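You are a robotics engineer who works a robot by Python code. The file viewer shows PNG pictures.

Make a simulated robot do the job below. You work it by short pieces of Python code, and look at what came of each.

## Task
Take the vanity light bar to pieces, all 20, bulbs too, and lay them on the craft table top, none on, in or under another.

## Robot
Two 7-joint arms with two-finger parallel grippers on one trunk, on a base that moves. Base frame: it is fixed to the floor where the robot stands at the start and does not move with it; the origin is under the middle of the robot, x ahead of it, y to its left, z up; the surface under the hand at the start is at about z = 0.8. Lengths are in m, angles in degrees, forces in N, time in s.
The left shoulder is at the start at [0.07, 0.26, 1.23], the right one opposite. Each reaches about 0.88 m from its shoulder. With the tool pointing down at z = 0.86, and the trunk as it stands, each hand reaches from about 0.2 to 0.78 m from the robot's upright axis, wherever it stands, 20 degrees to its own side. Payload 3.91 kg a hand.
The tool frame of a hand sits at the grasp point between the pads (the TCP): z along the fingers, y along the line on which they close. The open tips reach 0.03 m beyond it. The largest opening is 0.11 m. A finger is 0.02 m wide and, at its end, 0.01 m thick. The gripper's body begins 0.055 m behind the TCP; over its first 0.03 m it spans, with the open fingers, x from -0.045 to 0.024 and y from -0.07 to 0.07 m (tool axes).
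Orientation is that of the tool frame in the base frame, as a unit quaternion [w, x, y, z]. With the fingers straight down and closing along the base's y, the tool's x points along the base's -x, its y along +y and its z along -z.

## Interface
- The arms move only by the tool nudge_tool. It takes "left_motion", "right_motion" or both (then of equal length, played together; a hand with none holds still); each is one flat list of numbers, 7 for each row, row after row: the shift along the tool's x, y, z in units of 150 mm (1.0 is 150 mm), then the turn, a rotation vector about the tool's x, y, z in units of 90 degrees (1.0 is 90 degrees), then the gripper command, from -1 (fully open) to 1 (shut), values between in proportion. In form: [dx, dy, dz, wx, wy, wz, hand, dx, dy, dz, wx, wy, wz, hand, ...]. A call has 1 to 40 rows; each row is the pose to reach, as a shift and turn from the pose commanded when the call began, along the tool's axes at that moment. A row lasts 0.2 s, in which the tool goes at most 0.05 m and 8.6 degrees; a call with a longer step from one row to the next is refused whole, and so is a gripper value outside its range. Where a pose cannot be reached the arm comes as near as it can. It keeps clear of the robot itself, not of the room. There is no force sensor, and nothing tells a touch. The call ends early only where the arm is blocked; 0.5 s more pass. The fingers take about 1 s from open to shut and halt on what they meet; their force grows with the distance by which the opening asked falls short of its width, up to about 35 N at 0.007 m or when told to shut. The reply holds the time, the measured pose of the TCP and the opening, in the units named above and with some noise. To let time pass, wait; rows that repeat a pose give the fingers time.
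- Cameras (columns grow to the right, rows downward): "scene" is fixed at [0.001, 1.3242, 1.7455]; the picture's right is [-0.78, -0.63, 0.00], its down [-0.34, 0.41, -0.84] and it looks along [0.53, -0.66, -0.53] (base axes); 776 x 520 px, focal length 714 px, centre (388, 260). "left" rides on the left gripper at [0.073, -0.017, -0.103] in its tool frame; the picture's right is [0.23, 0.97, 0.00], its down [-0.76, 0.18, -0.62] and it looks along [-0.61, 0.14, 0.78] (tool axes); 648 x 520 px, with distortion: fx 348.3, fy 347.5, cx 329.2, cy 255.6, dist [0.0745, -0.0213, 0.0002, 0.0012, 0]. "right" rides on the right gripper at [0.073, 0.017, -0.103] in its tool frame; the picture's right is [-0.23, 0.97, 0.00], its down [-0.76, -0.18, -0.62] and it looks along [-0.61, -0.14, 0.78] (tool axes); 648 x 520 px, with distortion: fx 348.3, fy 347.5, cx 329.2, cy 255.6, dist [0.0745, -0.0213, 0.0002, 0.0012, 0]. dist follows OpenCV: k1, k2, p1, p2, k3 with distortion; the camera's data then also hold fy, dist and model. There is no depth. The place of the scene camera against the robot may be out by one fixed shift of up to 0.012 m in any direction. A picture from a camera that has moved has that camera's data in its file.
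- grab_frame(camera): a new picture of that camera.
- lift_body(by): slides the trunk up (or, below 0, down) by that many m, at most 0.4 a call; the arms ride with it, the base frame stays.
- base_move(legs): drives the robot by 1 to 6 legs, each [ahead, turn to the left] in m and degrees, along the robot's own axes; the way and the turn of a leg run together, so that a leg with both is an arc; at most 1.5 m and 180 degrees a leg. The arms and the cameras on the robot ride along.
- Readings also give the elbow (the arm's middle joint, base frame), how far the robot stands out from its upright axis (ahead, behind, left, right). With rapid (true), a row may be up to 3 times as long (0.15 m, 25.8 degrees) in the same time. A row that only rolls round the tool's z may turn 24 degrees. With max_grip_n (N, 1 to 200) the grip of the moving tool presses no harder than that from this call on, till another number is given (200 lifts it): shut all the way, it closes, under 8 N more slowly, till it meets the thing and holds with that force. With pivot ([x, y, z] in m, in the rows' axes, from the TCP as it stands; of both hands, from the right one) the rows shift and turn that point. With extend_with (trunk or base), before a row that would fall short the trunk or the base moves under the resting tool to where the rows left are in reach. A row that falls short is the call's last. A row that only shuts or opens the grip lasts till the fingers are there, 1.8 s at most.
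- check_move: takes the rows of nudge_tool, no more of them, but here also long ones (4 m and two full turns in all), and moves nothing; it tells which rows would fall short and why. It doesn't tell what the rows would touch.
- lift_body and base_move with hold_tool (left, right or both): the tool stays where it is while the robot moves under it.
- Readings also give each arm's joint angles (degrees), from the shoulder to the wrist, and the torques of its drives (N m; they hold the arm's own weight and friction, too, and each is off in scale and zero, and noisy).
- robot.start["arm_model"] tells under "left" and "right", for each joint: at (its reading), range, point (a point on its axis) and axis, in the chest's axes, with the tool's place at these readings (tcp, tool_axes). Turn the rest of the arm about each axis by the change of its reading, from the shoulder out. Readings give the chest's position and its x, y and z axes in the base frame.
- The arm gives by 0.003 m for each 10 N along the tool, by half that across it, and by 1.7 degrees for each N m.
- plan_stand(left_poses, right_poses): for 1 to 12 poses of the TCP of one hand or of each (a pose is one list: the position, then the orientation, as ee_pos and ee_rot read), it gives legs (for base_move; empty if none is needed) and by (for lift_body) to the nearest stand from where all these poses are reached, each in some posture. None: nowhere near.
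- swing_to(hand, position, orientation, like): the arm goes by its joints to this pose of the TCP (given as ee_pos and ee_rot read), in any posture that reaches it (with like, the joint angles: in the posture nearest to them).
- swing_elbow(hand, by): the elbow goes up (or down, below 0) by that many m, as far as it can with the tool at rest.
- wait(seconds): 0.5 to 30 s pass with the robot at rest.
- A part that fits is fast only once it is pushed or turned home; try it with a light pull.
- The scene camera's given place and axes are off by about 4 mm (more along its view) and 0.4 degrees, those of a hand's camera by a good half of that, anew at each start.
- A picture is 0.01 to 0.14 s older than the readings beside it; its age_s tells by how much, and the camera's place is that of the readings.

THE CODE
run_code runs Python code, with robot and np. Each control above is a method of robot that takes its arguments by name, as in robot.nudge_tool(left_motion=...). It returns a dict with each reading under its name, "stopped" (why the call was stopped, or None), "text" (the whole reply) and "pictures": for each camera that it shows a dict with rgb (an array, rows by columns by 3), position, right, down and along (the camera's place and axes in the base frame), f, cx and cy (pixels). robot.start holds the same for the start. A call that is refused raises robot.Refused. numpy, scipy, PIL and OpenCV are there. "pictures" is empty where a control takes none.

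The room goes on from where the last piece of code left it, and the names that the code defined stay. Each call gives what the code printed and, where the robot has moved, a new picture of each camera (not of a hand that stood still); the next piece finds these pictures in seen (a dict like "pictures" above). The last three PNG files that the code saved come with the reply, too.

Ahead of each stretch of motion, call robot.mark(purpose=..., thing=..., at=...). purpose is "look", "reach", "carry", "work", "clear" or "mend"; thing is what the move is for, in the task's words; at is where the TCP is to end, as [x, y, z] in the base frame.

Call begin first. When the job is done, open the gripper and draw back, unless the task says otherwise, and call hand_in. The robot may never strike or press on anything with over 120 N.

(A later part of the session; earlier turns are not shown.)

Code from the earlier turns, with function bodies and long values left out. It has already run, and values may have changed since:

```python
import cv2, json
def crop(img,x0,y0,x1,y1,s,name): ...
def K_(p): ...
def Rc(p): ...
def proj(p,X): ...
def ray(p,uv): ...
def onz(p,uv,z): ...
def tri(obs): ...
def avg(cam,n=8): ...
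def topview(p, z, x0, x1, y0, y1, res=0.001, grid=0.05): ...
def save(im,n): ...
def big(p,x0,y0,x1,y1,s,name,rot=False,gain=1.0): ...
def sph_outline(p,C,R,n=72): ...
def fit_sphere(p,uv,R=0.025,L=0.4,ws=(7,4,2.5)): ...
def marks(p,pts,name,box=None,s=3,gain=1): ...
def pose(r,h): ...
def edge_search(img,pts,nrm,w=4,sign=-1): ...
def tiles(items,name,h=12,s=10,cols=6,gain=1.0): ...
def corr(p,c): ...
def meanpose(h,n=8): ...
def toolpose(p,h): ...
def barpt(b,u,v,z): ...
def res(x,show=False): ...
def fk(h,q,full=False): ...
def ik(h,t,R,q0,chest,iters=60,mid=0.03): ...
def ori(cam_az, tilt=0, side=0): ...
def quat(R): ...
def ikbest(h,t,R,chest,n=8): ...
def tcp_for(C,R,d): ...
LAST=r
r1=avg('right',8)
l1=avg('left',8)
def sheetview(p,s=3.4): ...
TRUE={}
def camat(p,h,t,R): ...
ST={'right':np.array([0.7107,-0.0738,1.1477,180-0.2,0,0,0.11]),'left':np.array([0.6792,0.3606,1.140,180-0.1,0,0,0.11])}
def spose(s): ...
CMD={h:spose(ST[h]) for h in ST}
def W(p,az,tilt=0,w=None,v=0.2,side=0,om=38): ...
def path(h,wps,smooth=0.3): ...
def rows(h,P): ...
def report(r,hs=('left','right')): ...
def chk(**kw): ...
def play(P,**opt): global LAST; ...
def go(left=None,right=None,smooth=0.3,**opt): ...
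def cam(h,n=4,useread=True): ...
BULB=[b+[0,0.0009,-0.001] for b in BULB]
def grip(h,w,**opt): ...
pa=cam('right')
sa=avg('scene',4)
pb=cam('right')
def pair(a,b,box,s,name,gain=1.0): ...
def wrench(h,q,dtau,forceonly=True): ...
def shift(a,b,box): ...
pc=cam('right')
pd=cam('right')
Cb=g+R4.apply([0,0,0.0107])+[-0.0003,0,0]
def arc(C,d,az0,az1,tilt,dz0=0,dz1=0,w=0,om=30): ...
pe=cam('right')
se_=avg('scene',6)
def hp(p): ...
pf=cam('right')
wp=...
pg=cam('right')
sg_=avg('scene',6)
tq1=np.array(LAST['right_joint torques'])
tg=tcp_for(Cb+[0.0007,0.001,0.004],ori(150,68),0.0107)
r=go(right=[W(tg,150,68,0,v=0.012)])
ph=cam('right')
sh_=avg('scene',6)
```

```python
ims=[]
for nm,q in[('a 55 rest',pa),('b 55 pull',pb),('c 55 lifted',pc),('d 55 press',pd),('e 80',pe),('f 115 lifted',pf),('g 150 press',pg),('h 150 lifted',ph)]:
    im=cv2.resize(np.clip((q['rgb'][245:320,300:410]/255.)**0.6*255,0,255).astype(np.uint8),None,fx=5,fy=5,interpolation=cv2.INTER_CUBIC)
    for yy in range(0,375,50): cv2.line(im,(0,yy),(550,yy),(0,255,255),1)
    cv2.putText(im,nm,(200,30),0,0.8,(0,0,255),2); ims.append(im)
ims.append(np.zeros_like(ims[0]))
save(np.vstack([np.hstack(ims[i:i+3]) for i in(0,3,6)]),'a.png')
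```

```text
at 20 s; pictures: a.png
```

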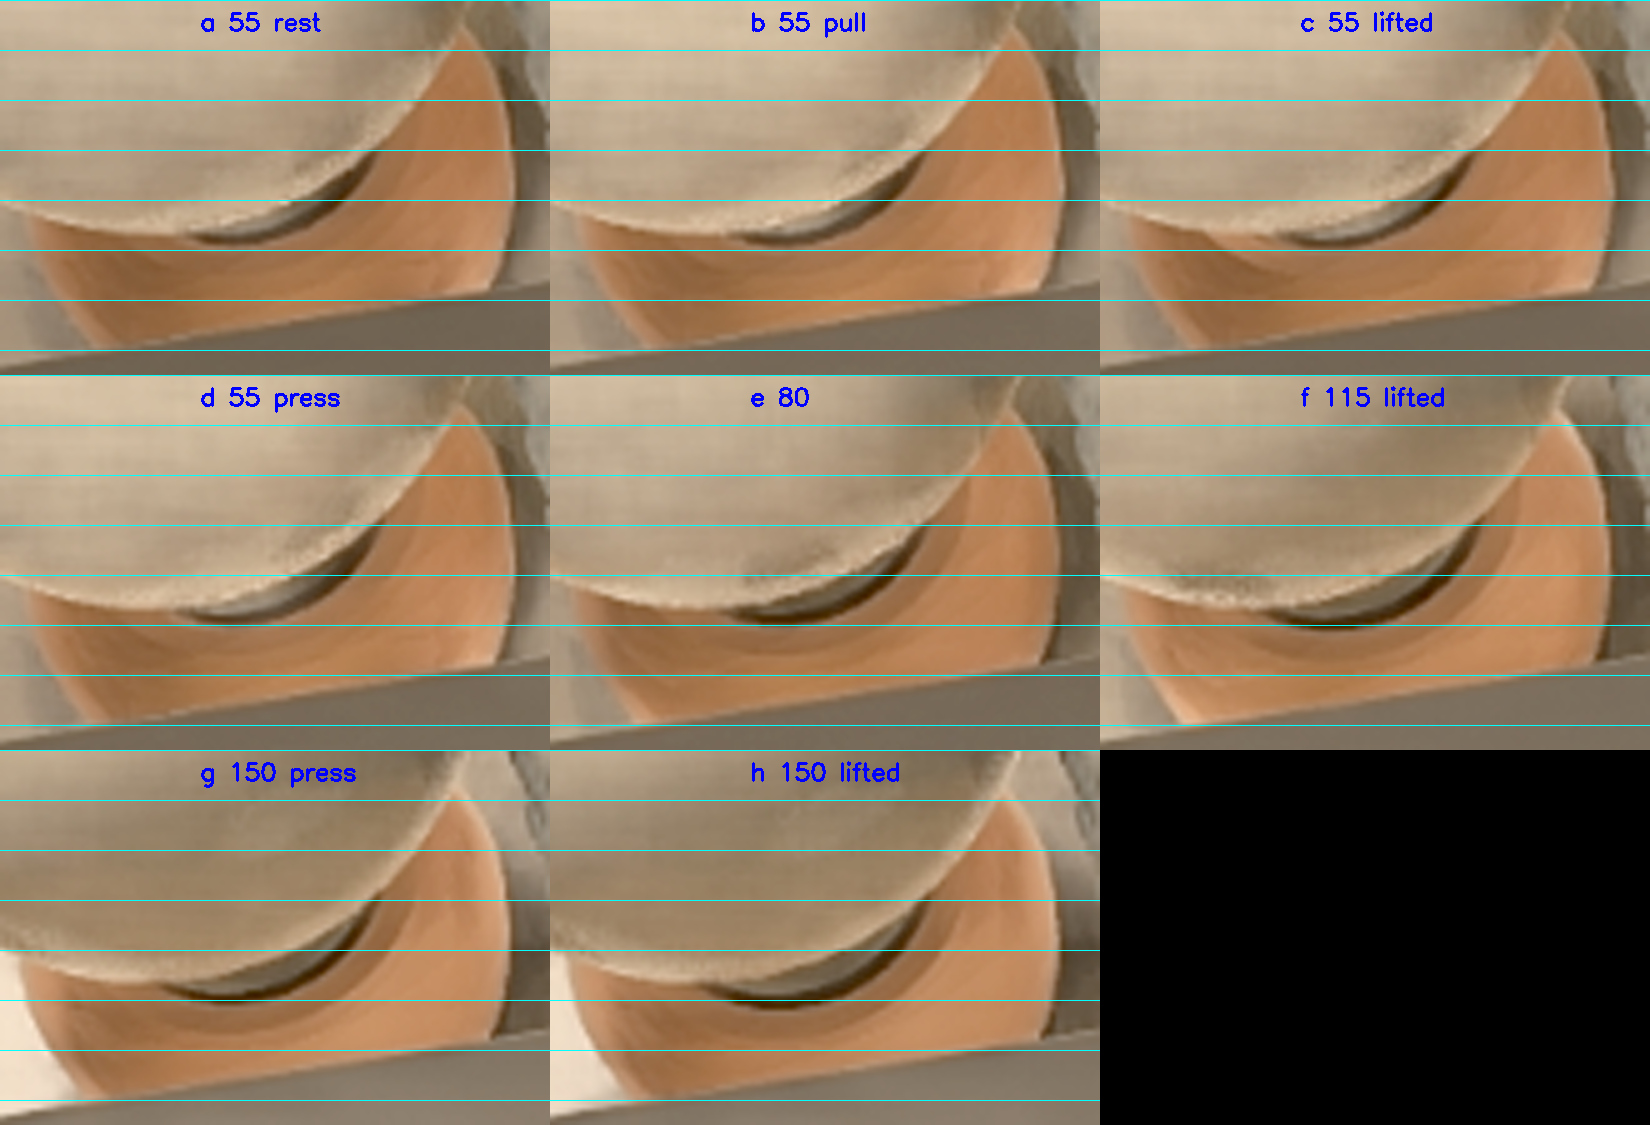

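```python
def path(h,wps,smooth=0.3,s0=None):
    s=(ST[h] if s0 is None else s0).copy(); T=[0];Sx=[s.copy()]
    for w in wps:
        if 'hold' in w: T.append(T[-1]+w['hold']); Sx.append(Sx[-1].copy()); continue
        n=w['s'].copy()
        if np.isnan(n[6]): n[6]=Sx[-1][6]
        d=n-Sx[-1]; dt=max(np.linalg.norm(d[:3])/w['v'],np.linalg.norm(d[3:6])/w['om'],0.05)
        T.append(T[-1]+dt); Sx.append(n)
    T=np.array(T); Sx=np.array(Sx); n=int(np.ceil((T[-1]+smooth)/0.2-1e-6)); T=T*(n*0.2-smooth)/T[-1]
    out=[]
    for k in range(1,n+1):
        tt=k*0.2-np.linspace(0,smooth,13); out.append([np.interp(tt,T,Sx[:,j]).mean() for j in range(7)])
    return np.array(out)
def chain(h,*parts,smooth=0.3):
    s=ST[h]; out=[]
    for wps in parts:
        p=wps if isinstance(wps,np.ndarray) else path(h,wps,smooth,s); out.append(p); s=p[-1]
    return np.vstack(out)
def chkP(h,P):
    c=robot.check_move(**{h+'_motion':rows(h,P)}); print(len(P),'rows:',c['text'][:600]); return c['text'].startswith('every row')
t,R=CMD['right']
dn=tcp_for(Cb+[0.0007,0.001,0.0],ori(150,68),0.0107)
robot.mark(purpose='mend',thing='bulb',at=list(Cb+[0,0,0.012]))
r=go(right=[W(dn,150,68,0,v=0.015)])
r=grip('right',0.064)
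p=cam('right')
for i in(4,3):
    f=fit_sphere(p,proj(p,BULB[i])[0],R=0.026,L=np.linalg.norm(BULB[i]-p['position'])); print(i,f[0],f[3:])
C4=Cb+[0.0005,0.0003,0.0005]
def sweep(C,d,a0,a1,t0,t1,w,n=10,om=40): return [W(tcp_for(C,ori(a0+(a1-a0)*k/n,t0+(t1-t0)*k/n),d),a0+(a1-a0)*k/n,t0+(t1-t0)*k/n,w,om=om) for k in range(1,n+1)]
for a in(-160,-175,-190):
    P=chain('right',sweep(C4,0.011,150,105,68,0,0.064),[W(C4+[0,0,0.011],a,0,0.064,om=115)]); chkP('right',P)
```

```text
right at [ 0.5791 -0.054   0.8852] err mm [-2.6 -0.5  1.7] deg [ 0.1 -0.1 -0.1] w 0.0507 q [  87.   10. -138.   74.   -7.   74. -143.] tq [20.66, -1.57, 4.74, 0.32, 1.18, 0.08, -0.29] elb [ 0.6  -0.31  1.18]
t 21.0 chest [0.1552, 0.0007, 1.2292] stopped None
right at [ 0.579  -0.0533  0.8857] err mm [-2.7  0.2  2.2] deg [-0.  -0.1 -0.2] w 0.0646 q [  87.   10. -138.   74.   -7.   74. -143.] tq [21.94, -0.25, 4.56, 0.08, 0.89, 0.76, -0.11] elb [ 0.6  -0.31  1.18]
t 21.9 chest [0.1553, 0.001, 1.2291] stopped None
  offs mm: reading [-2.7  0.2  2.2] cam [-3.8  0.4  0.6]
4 [ 0.5738 -0.0504  0.8812] (np.int64(49), np.float64(0.09804459716137787))
3 [0.5824 0.0384 0.8805] (np.int64(63), np.float64(0.0956951874014565))
26 rows: right hand would fall short: row 20, 21, 22, 23, 24, 25, 26 (row 20: joint 3, 7 at its end (1 is at the shoulder); short by 0.001 m and 135.0 degrees; another posture of the arm reaches the last pose; with extend_with the robot looks for a place from which the rows are in reach)
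26 rows: right hand would fall short: row 19, 20, 21, 22, 23, 24, 25 (row 19: joint 3, 7 at its end (1 is at the shoulder); short by 0.003 m and 146.0 degrees; another posture of the arm reaches the last pose; with extend_with the robot looks for a place from which the rows are in reach)
27 rows: right hand would fall short: row 19, 20, 21, 22, 23, 24, 25, 26 (row 19: joint 3, 7 at its end (1 is at the shoulder); short by 0.001 m and 150.0 degrees; another posture of the arm reaches the last pose; with extend_with the robot looks for a place from which the rows are in reach)
at 22 s; pictures: scene, right
```

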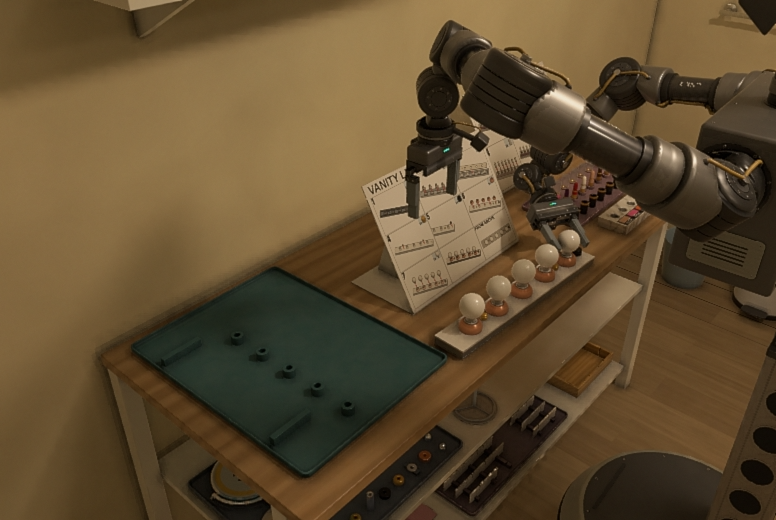

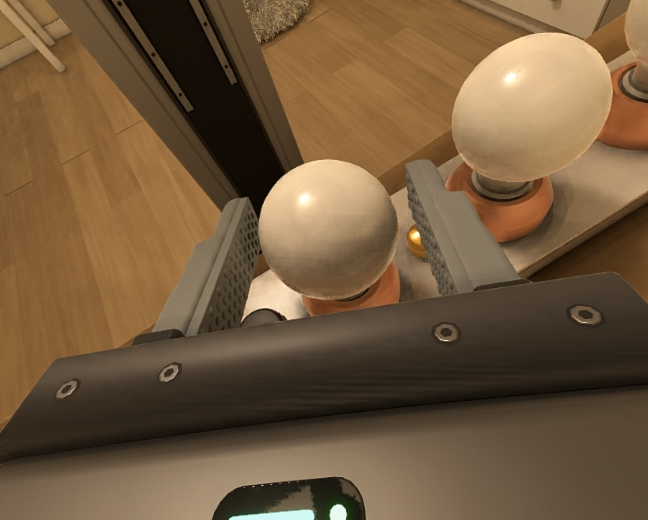

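```python
def rows(h,P):
    t0,R0=CMD[h]; out=[]; prev=np.zeros(3)
    for s in P:
        t,R=spose(s); v=(R0.inv()*R).as_rotvec(); a=np.linalg.norm(v)
        if a>1e-6:
            cands=[v/a*(a+2*np.pi*k) for k in(-1,0,1)]; v=min(cands,key=lambda c:np.linalg.norm(c-prev))
        prev=v
        out+=list(R0.inv().apply(t-t0)/0.15)+list(v/(np.pi/2))+[float(np.clip(1-2*s[6]/0.11,-1,1))]
    return [float(v) for v in out]
def resync(h,d):
    ST[h][:3]+=d; CMD[h]=spose(ST[h])
resync('right',np.array([-0.0019,-0.0002,0.0015]))
C4=np.array([0.5725,-0.050,0.881])
for a in(-160,-175,-190,-205):
    P=chain('right',sweep(C4,0.011,150,105,68,0,0.064),[W(C4+[0,0,0.011],a,0,0.064,om=115)]); chkP('right',P)
```

```text
26 rows: every row is in reach
26 rows: right hand would fall short: row 25, 26 (row 25: joint 5, 7 at its end (1 is at the shoulder); short by 0.002 m and 12.0 degrees; another posture of the arm reaches the last pose; with extend_with the robot looks for a place from which the rows are in reach)
27 rows: right hand would fall short: row 26, 27 (row 26: joint 5, 7 at its end (1 is at the shoulder); short by 0.002 m and 66.0 degrees; another posture of the arm reaches the last pose; with extend_with the robot looks for a place from which the rows are in reach)
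27 rows: right hand would fall short: row 25, 26, 27 (row 25: joint 5, 7 at its end (1 is at the shoulder); short by 0.002 m and 45.0 degrees; another posture of the arm reaches the last pose; with extend_with the robot looks for a place from which the rows are in reach)
at 22 s; pictures: scene
```

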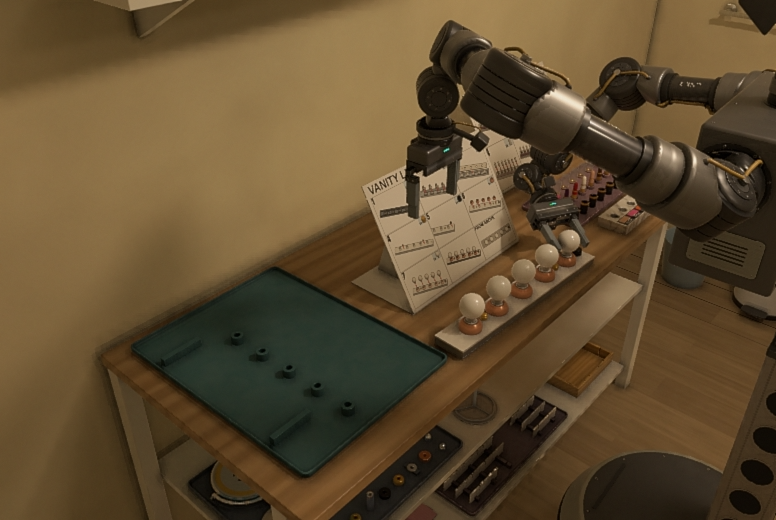

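```python
P=chain('right',sweep(C4,0.011,150,105,68,0,0.064),[W(C4+[0,0,0.011],-150,0,0.064,om=115)])
robot.mark(purpose='reach',thing='bulb',at=list(C4+[0,0,0.011]))
r=play({'right':P})
p=cam('right'); t,R=CMD['right']
def globe(p,h,guess,R=0.026):
    f=fit_sphere(p,proj(p,guess)[0],R=R,L=np.linalg.norm(guess-p['position'])); c=Rc(p)@(f[0]-p['position'])
    return f[0],TRUE[h][0]+TRUE[h][1].T@c,f[3],f[4]
print(globe(p,'right',C4))
```

```text
right at [ 0.5732 -0.0497  0.8928] err mm [0.7 0.3 0.8] deg [-0.2 -0.1 -0.2] w 0.0646 q [  93.    5. -110.  110.  -71.   -4.  164.] tq [19.21, -0.7, 6.0, 0.99, -0.13, 0.18, -0.15] elb [ 0.61 -0.26  1.24]
t 27.2 chest [0.1551, -0.0001, 1.2292] stopped None
  offs mm: reading [0.7 0.3 0.8] cam [-0.3 -1.   0.8]
(array([ 0.5723, -0.0502,  0.8826]), array([0.0003, 0.0002, 0.0099]), np.int64(63), np.float64(0.14601861436038557))
at 27 s; pictures: scene, right
```

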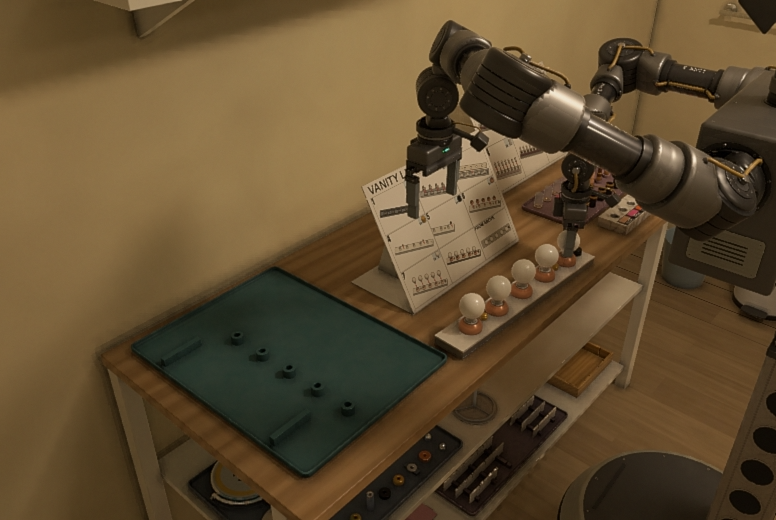

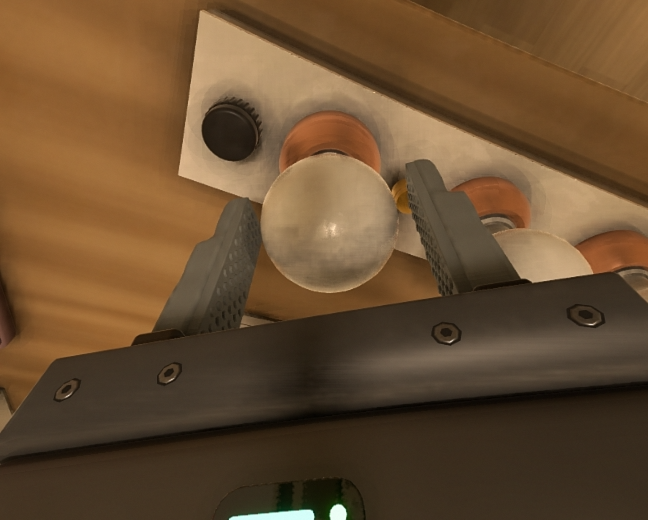

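```python
r=grip('right',0)
q0=cam('right'); sq0=avg('scene',6); tq1=np.array(LAST['right_joint torques'])
G=C4+[0,0,0.011]
robot.mark(purpose='work',thing='bulb',at=list(G+[0,0,0.002]))
r=go(right=[W(G+[0,0,0.002],-60,0,0,om=100)])
print(wrench('right',r['right_joint angles'],np.array(r['right_joint torques'])-tq1))
q1=cam('right'); sq1=avg('scene',6)
for nm,b in[('bulb3',(532,241,558,268)),('cup4',(556,258,578,268)),('cornerR',(582,254,598,268))]: print(nm,shift(sq0,sq1,b))
def strip(qs,box,s,name):
    x0,y0,x1,y1=box; ims=[]
    for q in qs:
        im=cv2.resize(np.clip((q['rgb'][y0:y1,x0:x1]/255.)**0.7*255,0,255).astype(np.uint8),None,fx=s,fy=s,interpolation=cv2.INTER_CUBIC)
        for yy in range(0,im.shape[0],10*s): cv2.line(im,(0,yy),(im.shape[1],yy),(0,255,255),1)
        ims.append(im)
    save(np.hstack(ims),name)
strip([q0,q1],(270,90,390,190),6,'a.png')
```

```text
right at [ 0.5732 -0.0494  0.8931] err mm [0.7 0.6 1.1] deg [-0.2 -0.1 -0.2] w 0.0509 q [  93.    5. -110.  110.  -71.   -4.  164.] tq [18.94, -0.84, 5.87, 1.13, 0.03, 0.06, -0.13] elb [ 0.61 -0.26  1.24]
t 28.5 chest [0.1547, 0.0, 1.2292] stopped None
  offs mm: reading [0.7 0.6 1.1] cam [-0.2 -0.7  1.1]
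right at [ 0.5722 -0.0491  0.893 ] err mm [-0.3  0.9 -1. ] deg [ 0.2  0.  -0. ] w 0.0507 q [  98.    3. -117.  111.  -62.   -2.   75.] tq [20.02, -0.24, 5.66, 0.72, 0.14, -0.03, -0.08] elb [ 0.6  -0.25  1.27]
t 30.1 chest [0.1548, -0.0001, 1.2293] stopped None
(array([0.6997, 0.2201, 0.614 ]), array([ 0.6311,  0.5008, -0.4272, -0.1447,  0.1032,  0.0496,  0.05  ]))
  offs mm: reading [-0.3  0.9 -1. ] cam [-1.7  1.1 -0.8]
bulb3 [-0.02  0.15  0.94]
cup4 [ 0.02 -0.05  0.97]
cornerR [ 0.05 -0.01  1.  ]
at 30 s; pictures: scene, right, a.png
```

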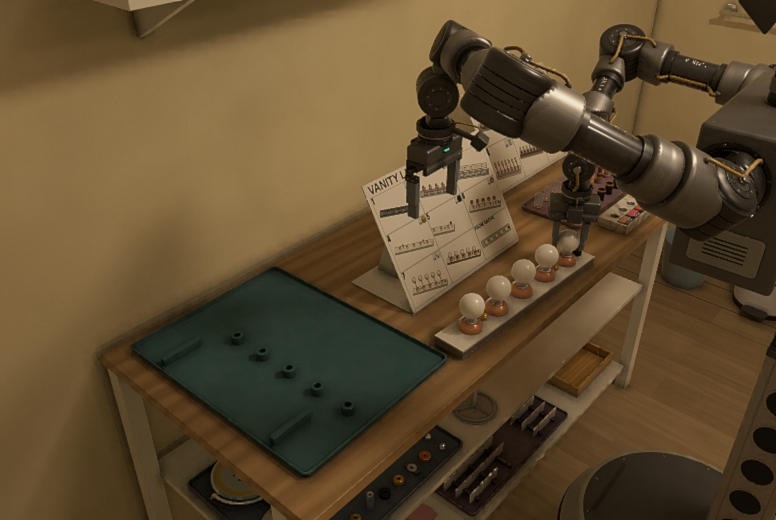

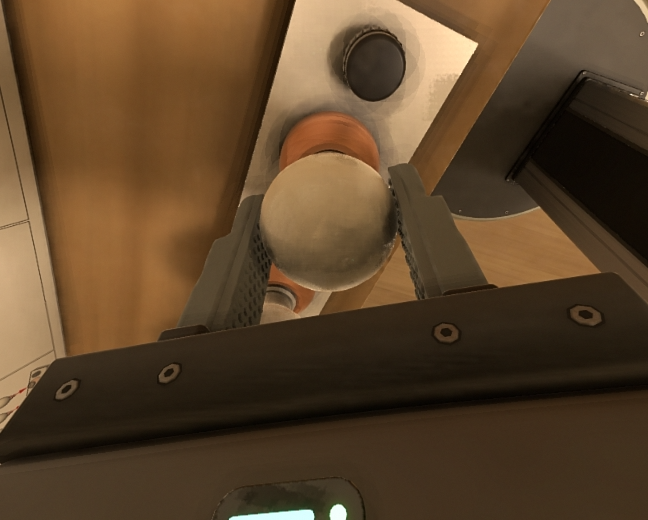

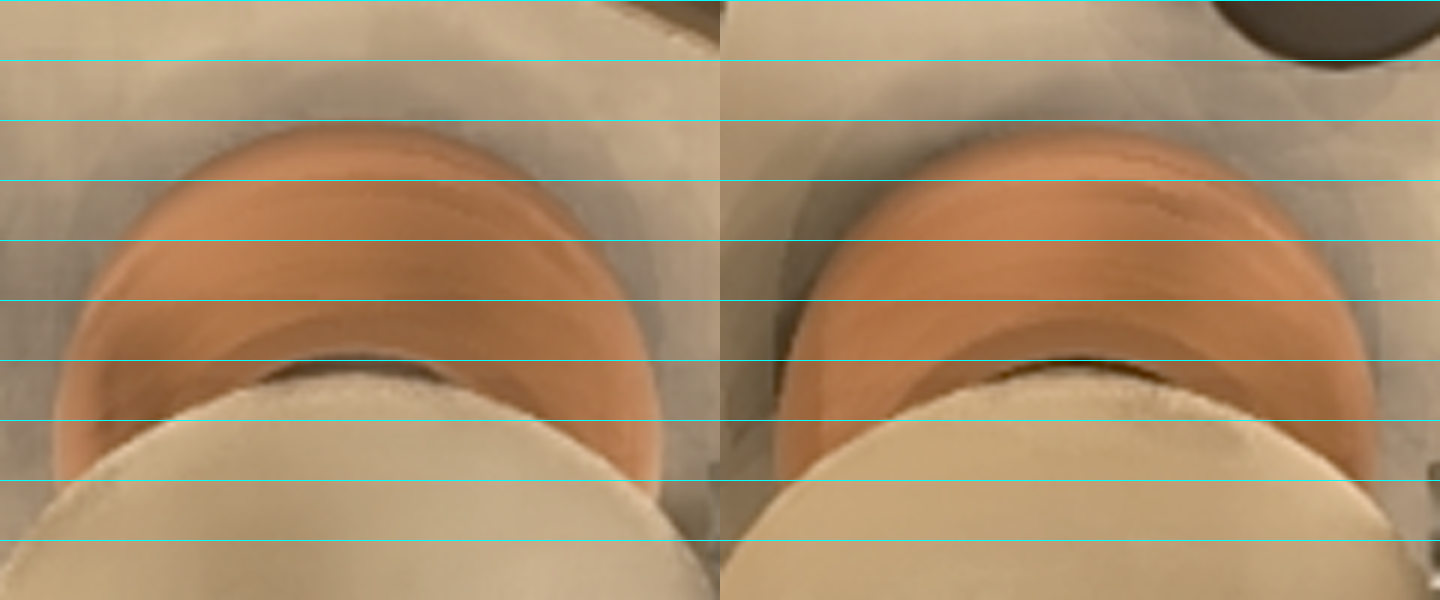

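```python
robot.mark(purpose='work',thing='bulb',at=list(G+[0,0,0.0055]))
r=go(right=[W(G+[0,0,0.0055],30,0,0,om=100)])
print(wrench('right',r['right_joint angles'],np.array(r['right_joint torques'])-tq1))
q2=cam('right'); sq2=avg('scene',6)
for nm,b in[('bulb3',(532,241,558,268)),('cup4',(556,258,578,268)),('cornerR',(582,254,598,268))]: print(nm,shift(sq0,sq2,b))
strip([q1,q2],(270,90,390,190),6,'a.png'); pair(sq0,sq2,(510,200,620,300),7,'b.png',1.5)
```

```text
right at [ 0.5729 -0.0496  0.897 ] err mm [ 0.4  0.4 -0.5] deg [ 0.2  0.2 -0.1] w 0.0507 q [ 104.    1. -124.  112.  -53.    1.  -12.] tq [20.22, 0.64, 5.51, 0.34, -0.24, -0.06, -0.08] elb [ 0.6  -0.24  1.3 ]
t 31.8 chest [0.155, 0.0006, 1.2284] stopped None
(array([ 1.4096, -1.0339,  1.9554]), array([ 0.1339,  0.8258, -0.2876, -0.3097,  0.1035,  0.076 ,  0.0501]))
  offs mm: reading [ 0.4  0.4 -0.5] cam [-0.9 -1.  -0.2]
bulb3 [-0.09 -0.17  0.97]
cup4 [ 0.27 -1.26  0.94]
cornerR [-0.06 -1.37  0.99]
at 32 s; pictures: scene, right, a.png, b.png
```

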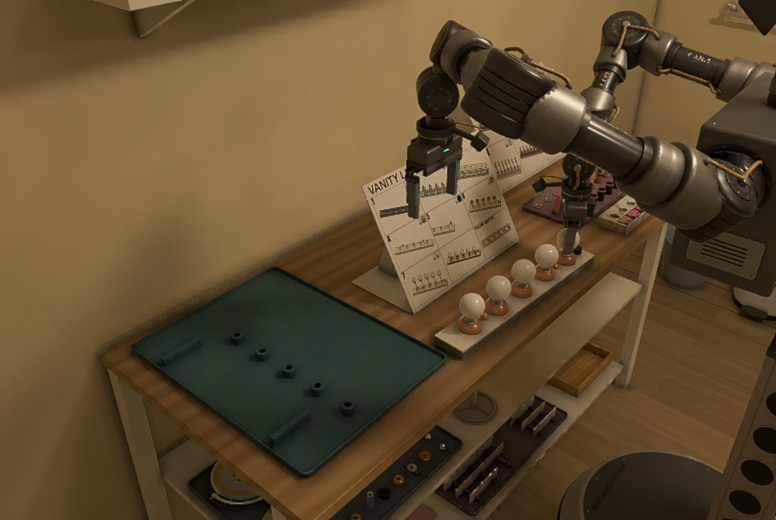

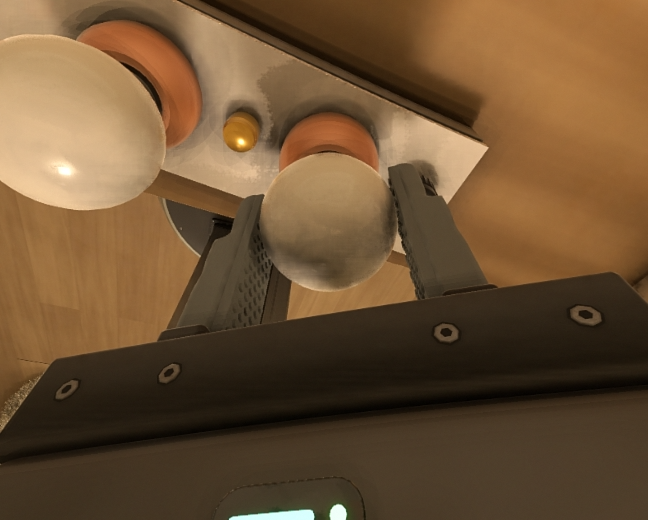

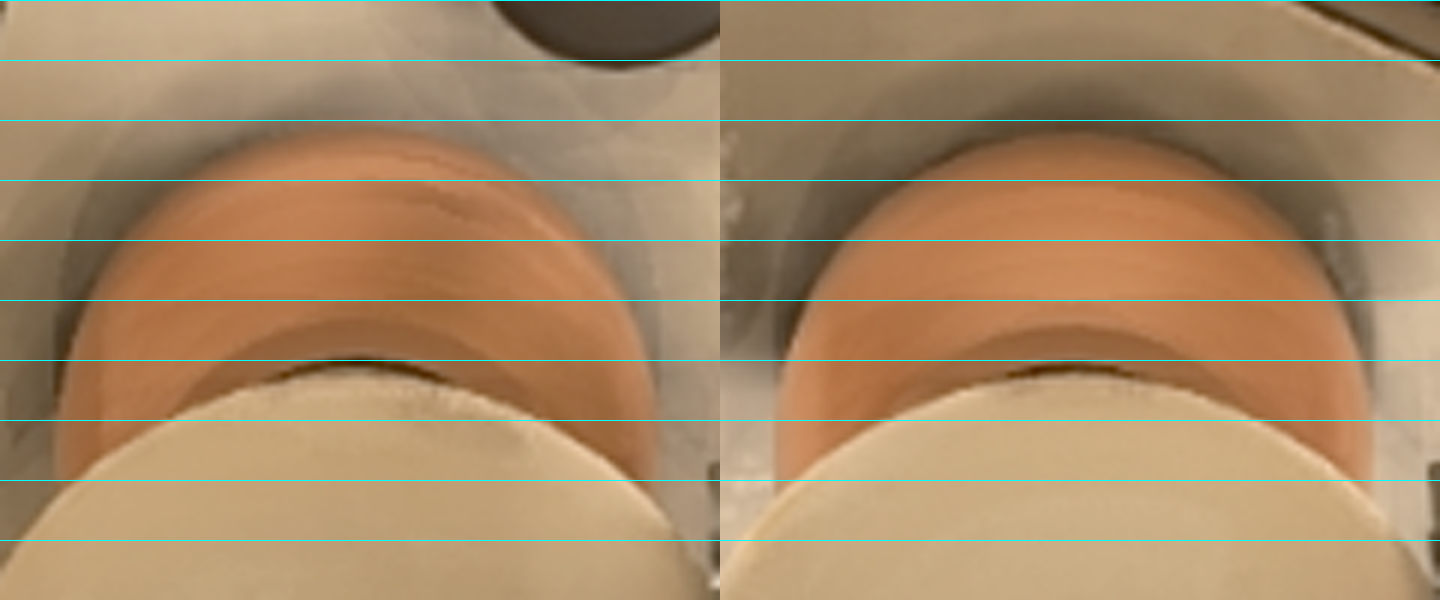

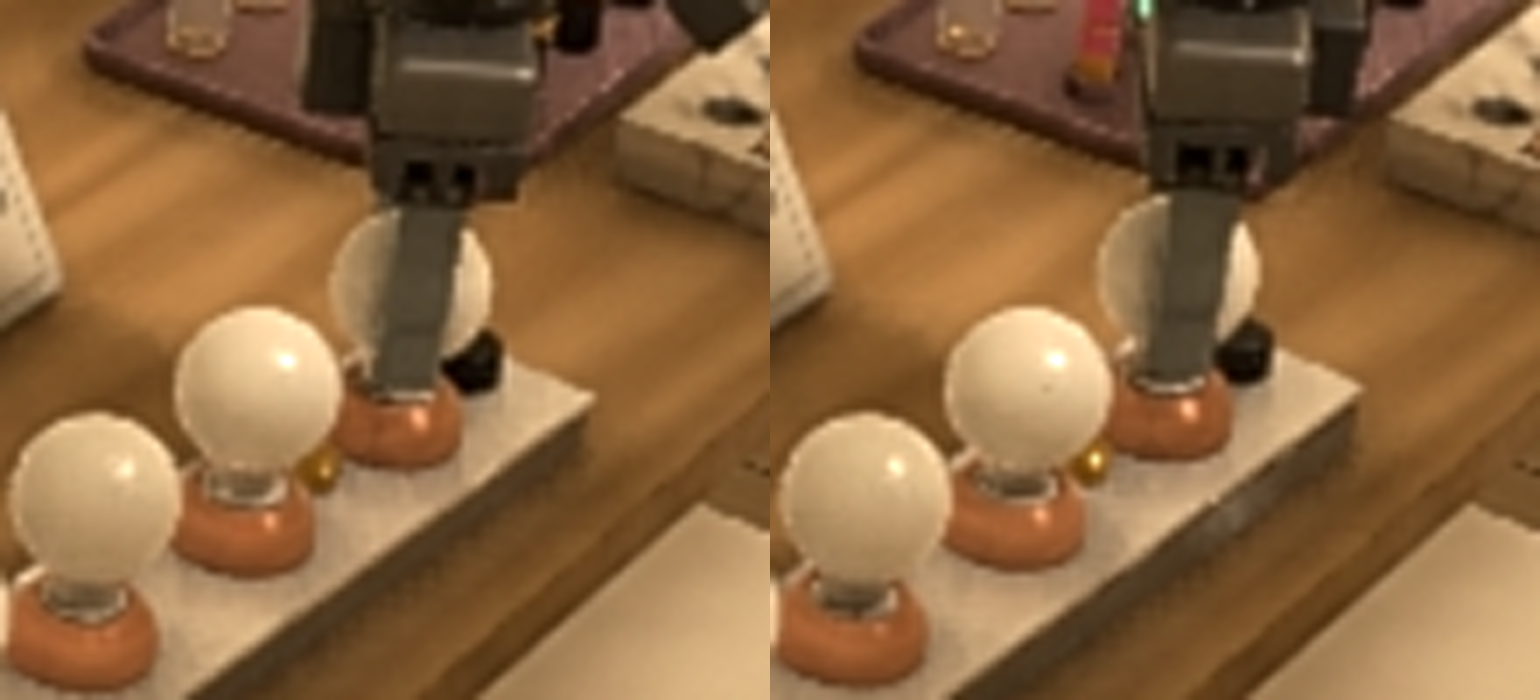

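```python
wp=[W(G+[0,0,0.0042],50,0,0,om=100),W(G+[0,0,0.0048],175,0,0,om=100)]
assert chkP('right',path('right',wp))
robot.mark(purpose='work',thing='bulb',at=list(G+[0,0,0.0048]))
r=go(right=wp)
print(wrench('right',r['right_joint angles'],np.array(r['right_joint torques'])-tq1))
q3=cam('right'); sq3=avg('scene',6)
for nm,b in[('bulb3',(532,241,558,268)),('cup4',(556,258,578,268)),('cornerR',(582,254,598,268))]: print(nm,shift(sq0,sq3,b))
strip([q0,q3],(270,90,390,190),6,'a.png'); pair(sq0,sq3,(510,200,620,300),7,'b.png',1.5)
```

```text
9 rows: every row is in reach
right at [ 0.5727 -0.0493  0.8968] err mm [ 0.2  0.7 -0. ] deg [-0.2  0.  -0.3] w 0.0507 q [ 108.   -3. -131.  112.  -45.    2. -155.] tq [19.27, 1.27, 4.44, -0.57, 0.13, -0.12, -0.11] elb [ 0.59 -0.21  1.33]
t 34.0 chest [0.1572, -0.0002, 1.2307] stopped None
(array([ 2.1563,  0.1009, -1.9789]), array([ 0.2987,  1.8299, -0.9349, -0.8884,  0.2671,  0.213 ,  0.0199]))
  offs mm: reading [ 0.2  0.7 -0. ] cam [ 1.  -0.3 -1.3]
bulb3 [-0.2  -0.1   0.97]
cup4 [ 0.06 -0.46  0.97]
cornerR [-0.11 -0.39  0.99]
at 34 s; pictures: scene, right, a.png, b.png
```

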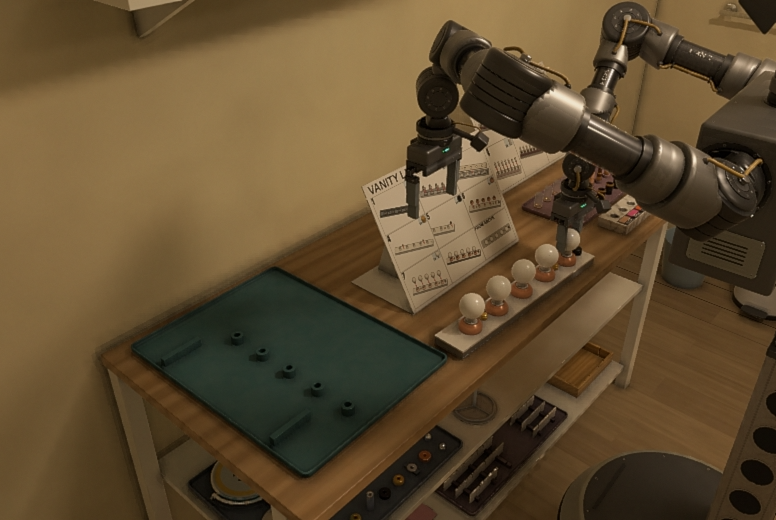

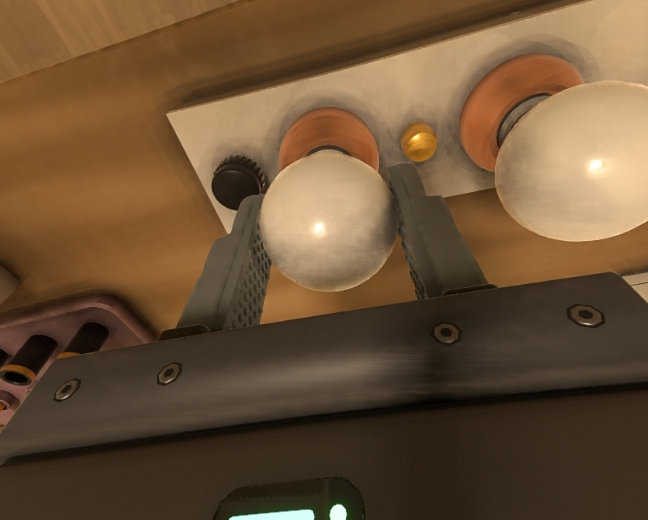

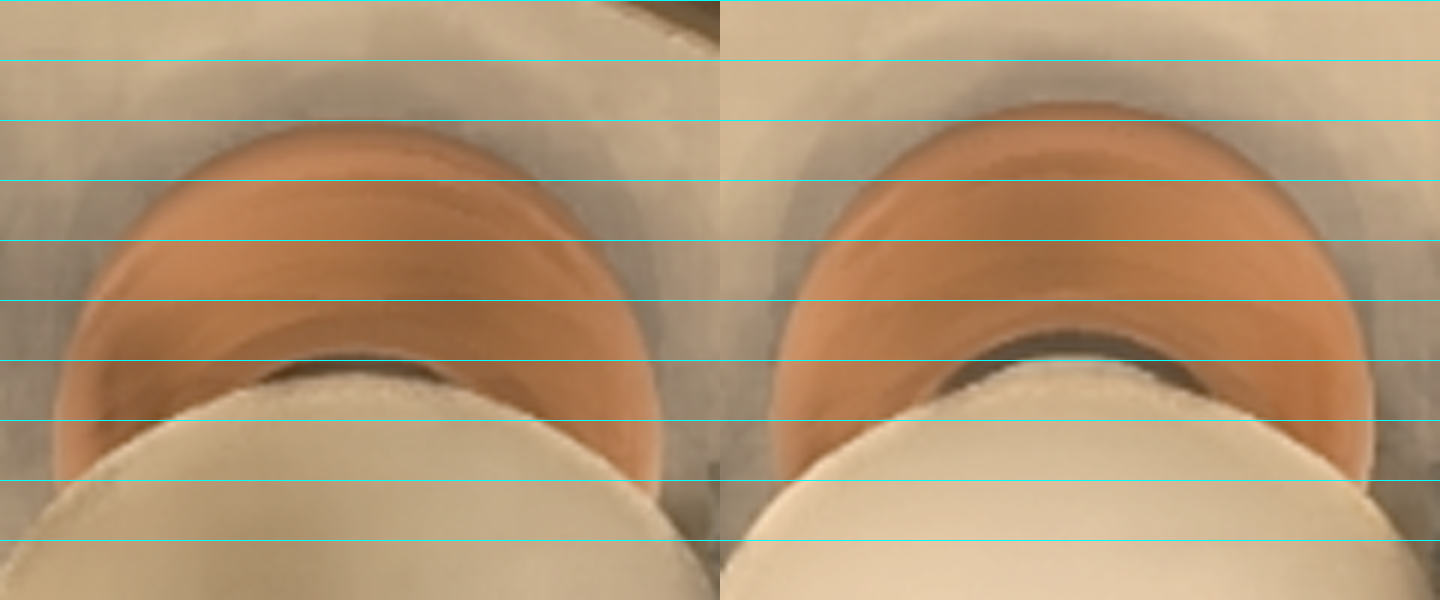

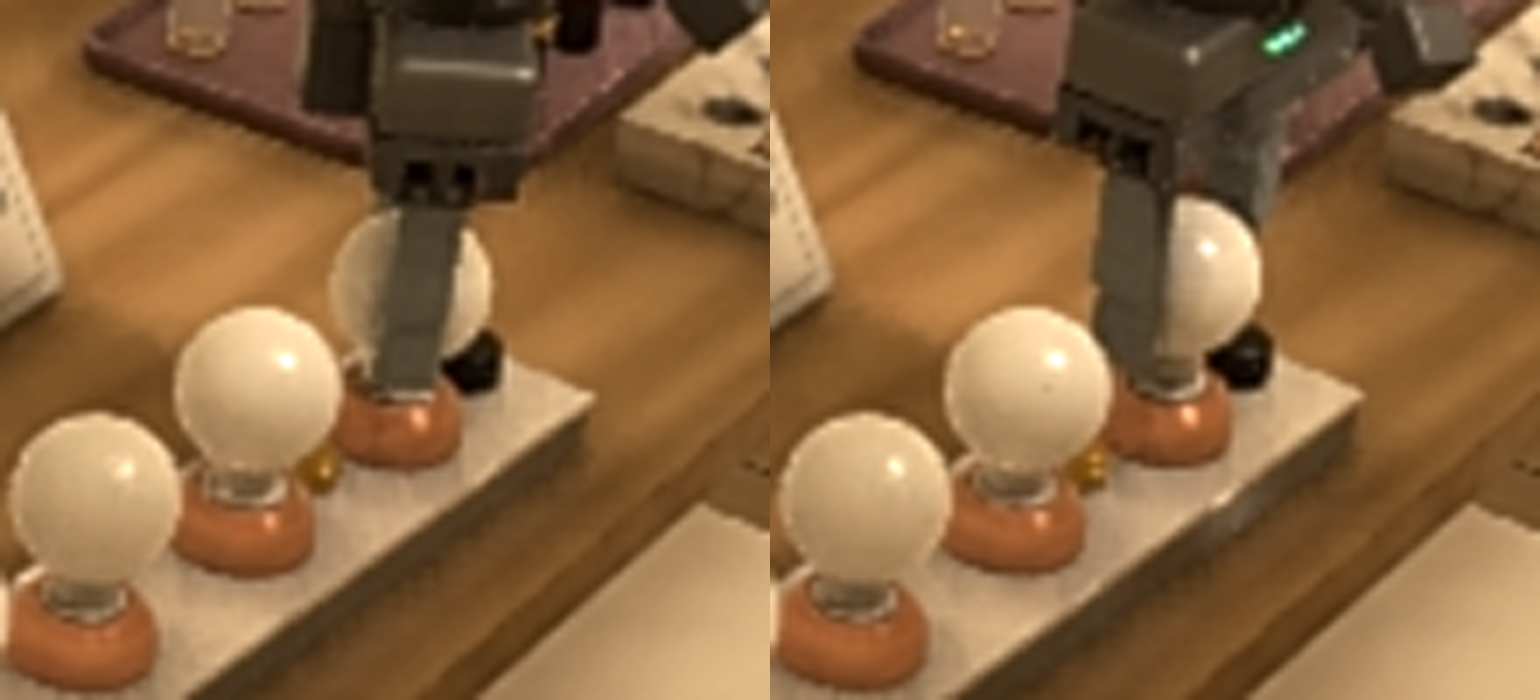

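```python
robot.mark(purpose='work',thing='bulb',at=list(G+[0,0,0.0073]))
r=go(right=[W(G+[0,0,0.0073],175,0,0,v=0.015)])
q4=cam('right'); sq4=avg('scene',6)
for nm,b in[('bulb4',(568,228,582,250)),('cup4',(556,258,578,268)),('cornerR',(582,254,598,268))]: print(nm,shift(sq3,sq4,b))
print(shift(q3,q4,(280,100,380,145)),shift(q3,q4,(200,145,262,190)),shift(q3,q4,(500,80,640,240)))
strip([q3,q4],(270,90,390,190),6,'a.png')
```

```text
right at [ 0.5738 -0.0498  0.8962] err mm [ 1.3  0.2 -3.1] deg [-0.3 -0.1 -0.4] w 0.0507 q [ 108.   -3. -131.  112.  -45.    2. -155.] tq [20.15, 1.04, 5.41, 0.42, 0.22, 0.23, -0.06] elb [ 0.59 -0.21  1.32]
t 34.7 chest [0.1574, -0.0005, 1.2307] stopped None
  offs mm: reading [ 1.3  0.2 -3.1] cam [ 1.4 -0.1 -2.7]
bulb4 [ 0.14 -0.26  0.99]
cup4 [ 0.1  -0.22  0.97]
cornerR [ 0.11 -0.31  1.  ]
[0.12 0.26 1.  ] [0.18 0.49 1.  ] [-1.14 -0.66  0.99]
at 35 s; pictures: scene, a.png
```

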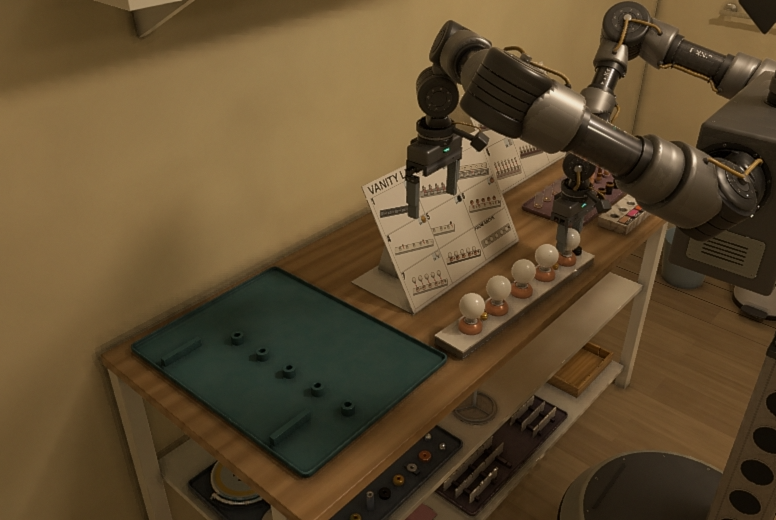

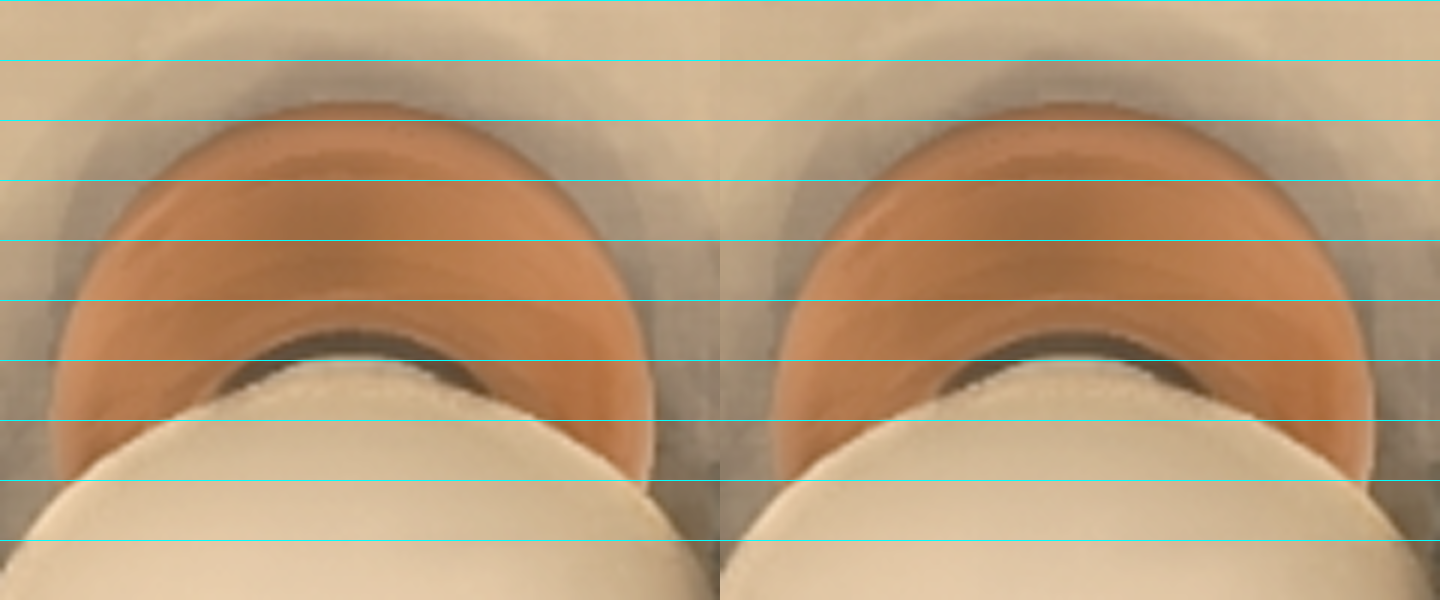

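```python
G2=G+[0,0,0.003]
robot.mark(purpose='work',thing='bulb',at=list(G2))
r=go(right=[W(G2,175,0,0,v=0.02)])
r=grip('right',0.063)
p=cam('right'); print(globe(p,'right',C4+[0,0,0.003]))
wp=[W(G2,-140,0,0.063,om=112)]
assert chkP('right',path('right',wp))
r=go(right=wp)
p=cam('right'); gl=globe(p,'right',C4+[0,0,0.003]); print(gl)
sq5=avg('scene',6)
for nm,b in[('bulb3',(532,241,558,268)),('cup4',(556,258,578,268)),('cornerR',(582,254,598,268))]: print(nm,shift(sq0,sq5,b))
strip([q0,p],(270,90,390,190),6,'a.png')
```

```text
right at [ 0.5746 -0.0489  0.8946] err mm [ 2.1  1.1 -0.4] deg [-0.1 -0.2  0.2] w 0.0507 q [ 108.   -3. -131.  112.  -45.    2. -155.] tq [18.58, 0.93, 4.37, -0.01, 0.22, 0.1, -0.12] elb [ 0.59 -0.21  1.33]
t 35.7 chest [0.1572, -0.0003, 1.2307] stopped None
right at [ 0.5748 -0.0487  0.8944] err mm [ 2.3  1.3 -0.6] deg [-0.2 -0.2  0.2] w 0.0629 q [ 108.   -3. -131.  112.  -45.    2. -155.] tq [18.69, 1.81, 4.2, 0.35, 0.0, 0.02, -0.1] elb [ 0.59 -0.21  1.33]
t 36.4 chest [0.1571, -0.0003, 1.2307] stopped None
  offs mm: reading [ 2.3  1.3 -0.6] cam [ 0.6  0.1 -0.4]
(array([ 0.573 , -0.05  ,  0.8844]), array([ 0.0005, -0.0005,  0.0102]), np.int64(55), np.float64(0.12576016796920694))
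16 rows: every row is in reach
right at [ 0.5729 -0.0498  0.8939] err mm [ 0.4  0.2 -1.1] deg [ 0.3 -0.1 -0.1] w 0.0629 q [  92.    6. -108.  111.  -72.   -4.  154.] tq [19.09, -0.78, 5.71, 1.06, 0.04, 0.0, -0.12] elb [ 0.61 -0.27  1.23]
t 40.1 chest [0.1552, -0.0004, 1.2296] stopped None
  offs mm: reading [ 0.4  0.2 -1.1] cam [-0.1  0.9 -0.3]
(array([ 0.5731, -0.0502,  0.8843]), array([ 0.    , -0.0008,  0.0102]), np.int64(55), np.float64(0.09331863132698014))
bulb3 [-0.01 -0.03  1.  ]
cup4 [0.03 0.05 0.98]
cornerR [0.01 0.09 1.  ]
at 40 s; pictures: scene, right, a.png
```

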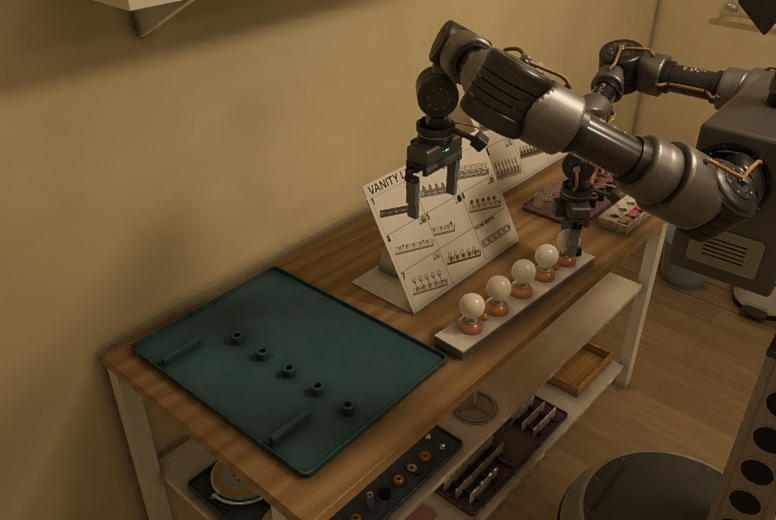

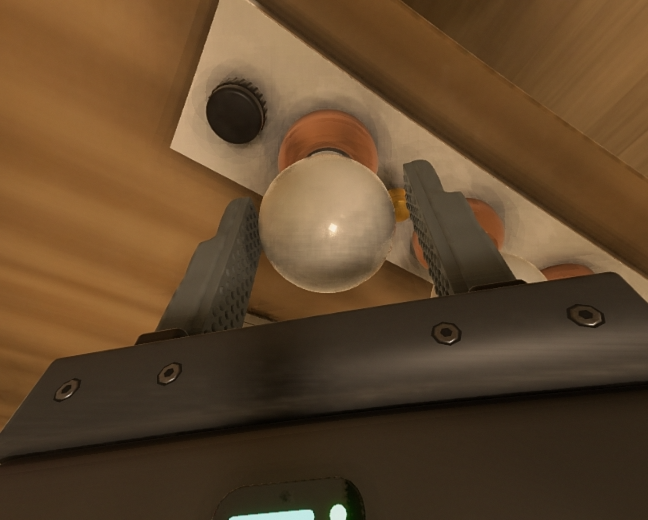

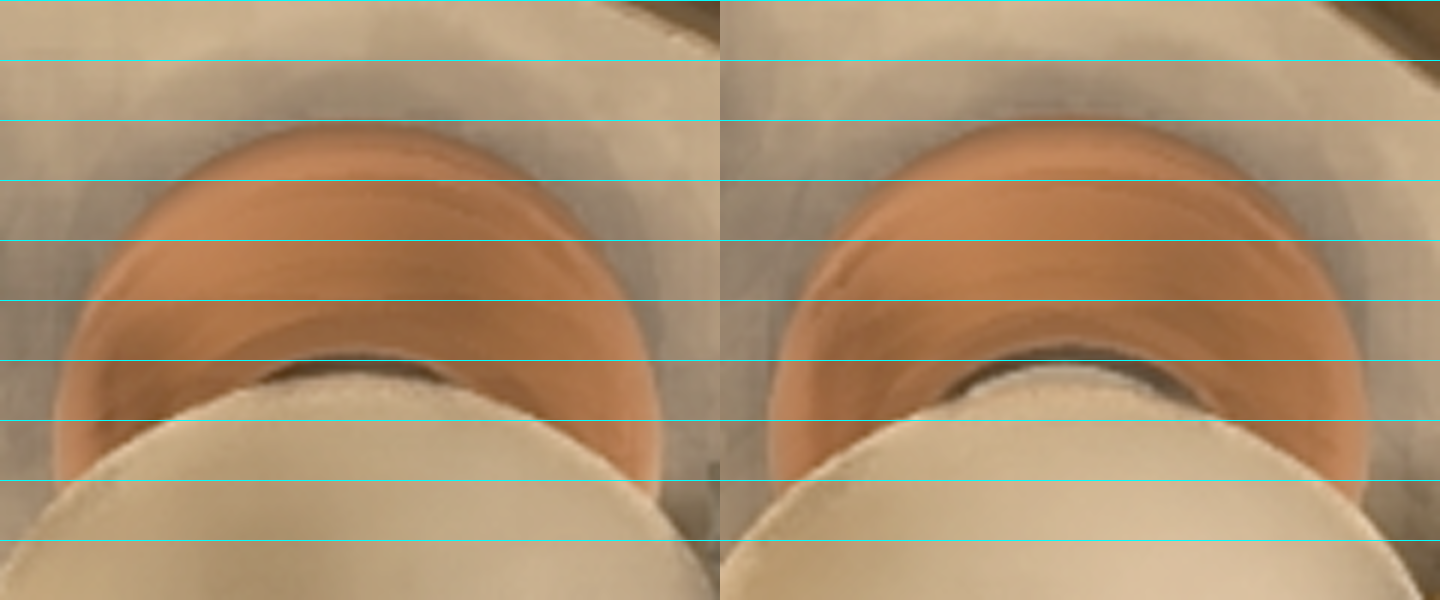

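```python
r=grip('right',0)
tq1=np.array(LAST['right_joint torques']); z0=(LAST['right_ee_pos'][2])
robot.mark(purpose='work',thing='bulb',at=list(G2+[0,0,0.005]))
tot=420; az=-140; QS=[]
for k,da in enumerate((130,90,95)):
    az+=da; tot+=da; dz=0.0028+(az+140)/360*0.0025
    r=go(right=[W(G2+[0,0,dz],az,0,0,om=105)])
    q=cam('right'); s=avg('scene',6); QS.append(q)
    sh=shift(sq5,s,(582,254,598,268)); print(tot,'corner',sh,'cup',shift(sq5,s,(556,258,578,268)),wrench('right',r['right_joint angles'],np.array(r['right_joint torques'])-tq1)[0])
    if sh[1]>-0.12: break
strip(QS,(270,90,390,190),4,'a.png'); pair(sq5,s,(510,200,620,300),7,'b.png',1.5)
```

```text
right at [ 0.5729 -0.0501  0.8936] err mm [ 0.4 -0.1 -1.4] deg [ 0.3 -0.2 -0.1] w 0.0509 q [  92.    6. -108.  111.  -72.   -5.  154.] tq [18.9, 0.12, 5.78, 1.8, -0.06, 0.19, -0.04] elb [ 0.61 -0.27  1.23]
t 41.3 chest [0.1552, -0.0006, 1.2297] stopped None
right at [ 0.5731 -0.0504  0.8975] err mm [ 0.6 -0.4 -1.2] deg [-0.3  0.3  0. ] w 0.0509 q [  99.    2. -119.  111.  -61.   -1.   26.] tq [20.83, -0.38, 6.71, -0.09, 0.61, -0.27, -0.16] elb [ 0.6  -0.25  1.28]
t 43.3 chest [0.1559, 0.0003, 1.2367] stopped None
  offs mm: reading [ 0.6 -0.4 -1.2] cam [-1.5  0.8 -2.2]
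550 corner [-0.04 -0.66  0.99] cup [ 0.12 -0.6   0.92] [2.451  3.0501 1.1439]
right at [ 0.5721 -0.0507  0.8978] err mm [-0.4 -0.7 -1.5] deg [-0.  -0.3  0.2] w 0.0509 q [ 104.   -1. -126.  112.  -51.    0.  -62.] tq [18.69, 0.27, 5.44, 0.43, 0.65, 0.18, -0.12] elb [ 0.6  -0.23  1.31]
t 45.1 chest [0.1558, 0.0008, 1.2376] stopped None
  offs mm: reading [-0.4 -0.7 -1.5] cam [-2.  -0.2 -2.7]
640 corner [-0.06 -0.6   0.99] cup [ 0.3  -0.55  0.81] [ 0.5083  2.2862 -2.8407]
right at [ 0.5726 -0.0507  0.8986] err mm [ 0.1 -0.7 -1.4] deg [ 0.2 -0.2  0.1] w 0.0509 q [ 107.   -3. -131.  113.  -45.    1. -155.] tq [19.65, 0.95, 4.07, 0.72, -0.1, 0.47, -0.12] elb [ 0.59 -0.22  1.33]
t 46.9 chest [0.1572, -0.0002, 1.235] stopped None
  offs mm: reading [ 0.1 -0.7 -1.4] cam [-0.4 -0.4 -2.1]
735 corner [ 0.04 -0.78  0.99] cup [ 0.16 -0.79  0.95] [ 0.2105 -0.9855 -0.8085]
at 47 s; pictures: scene, right, a.png, b.png
```

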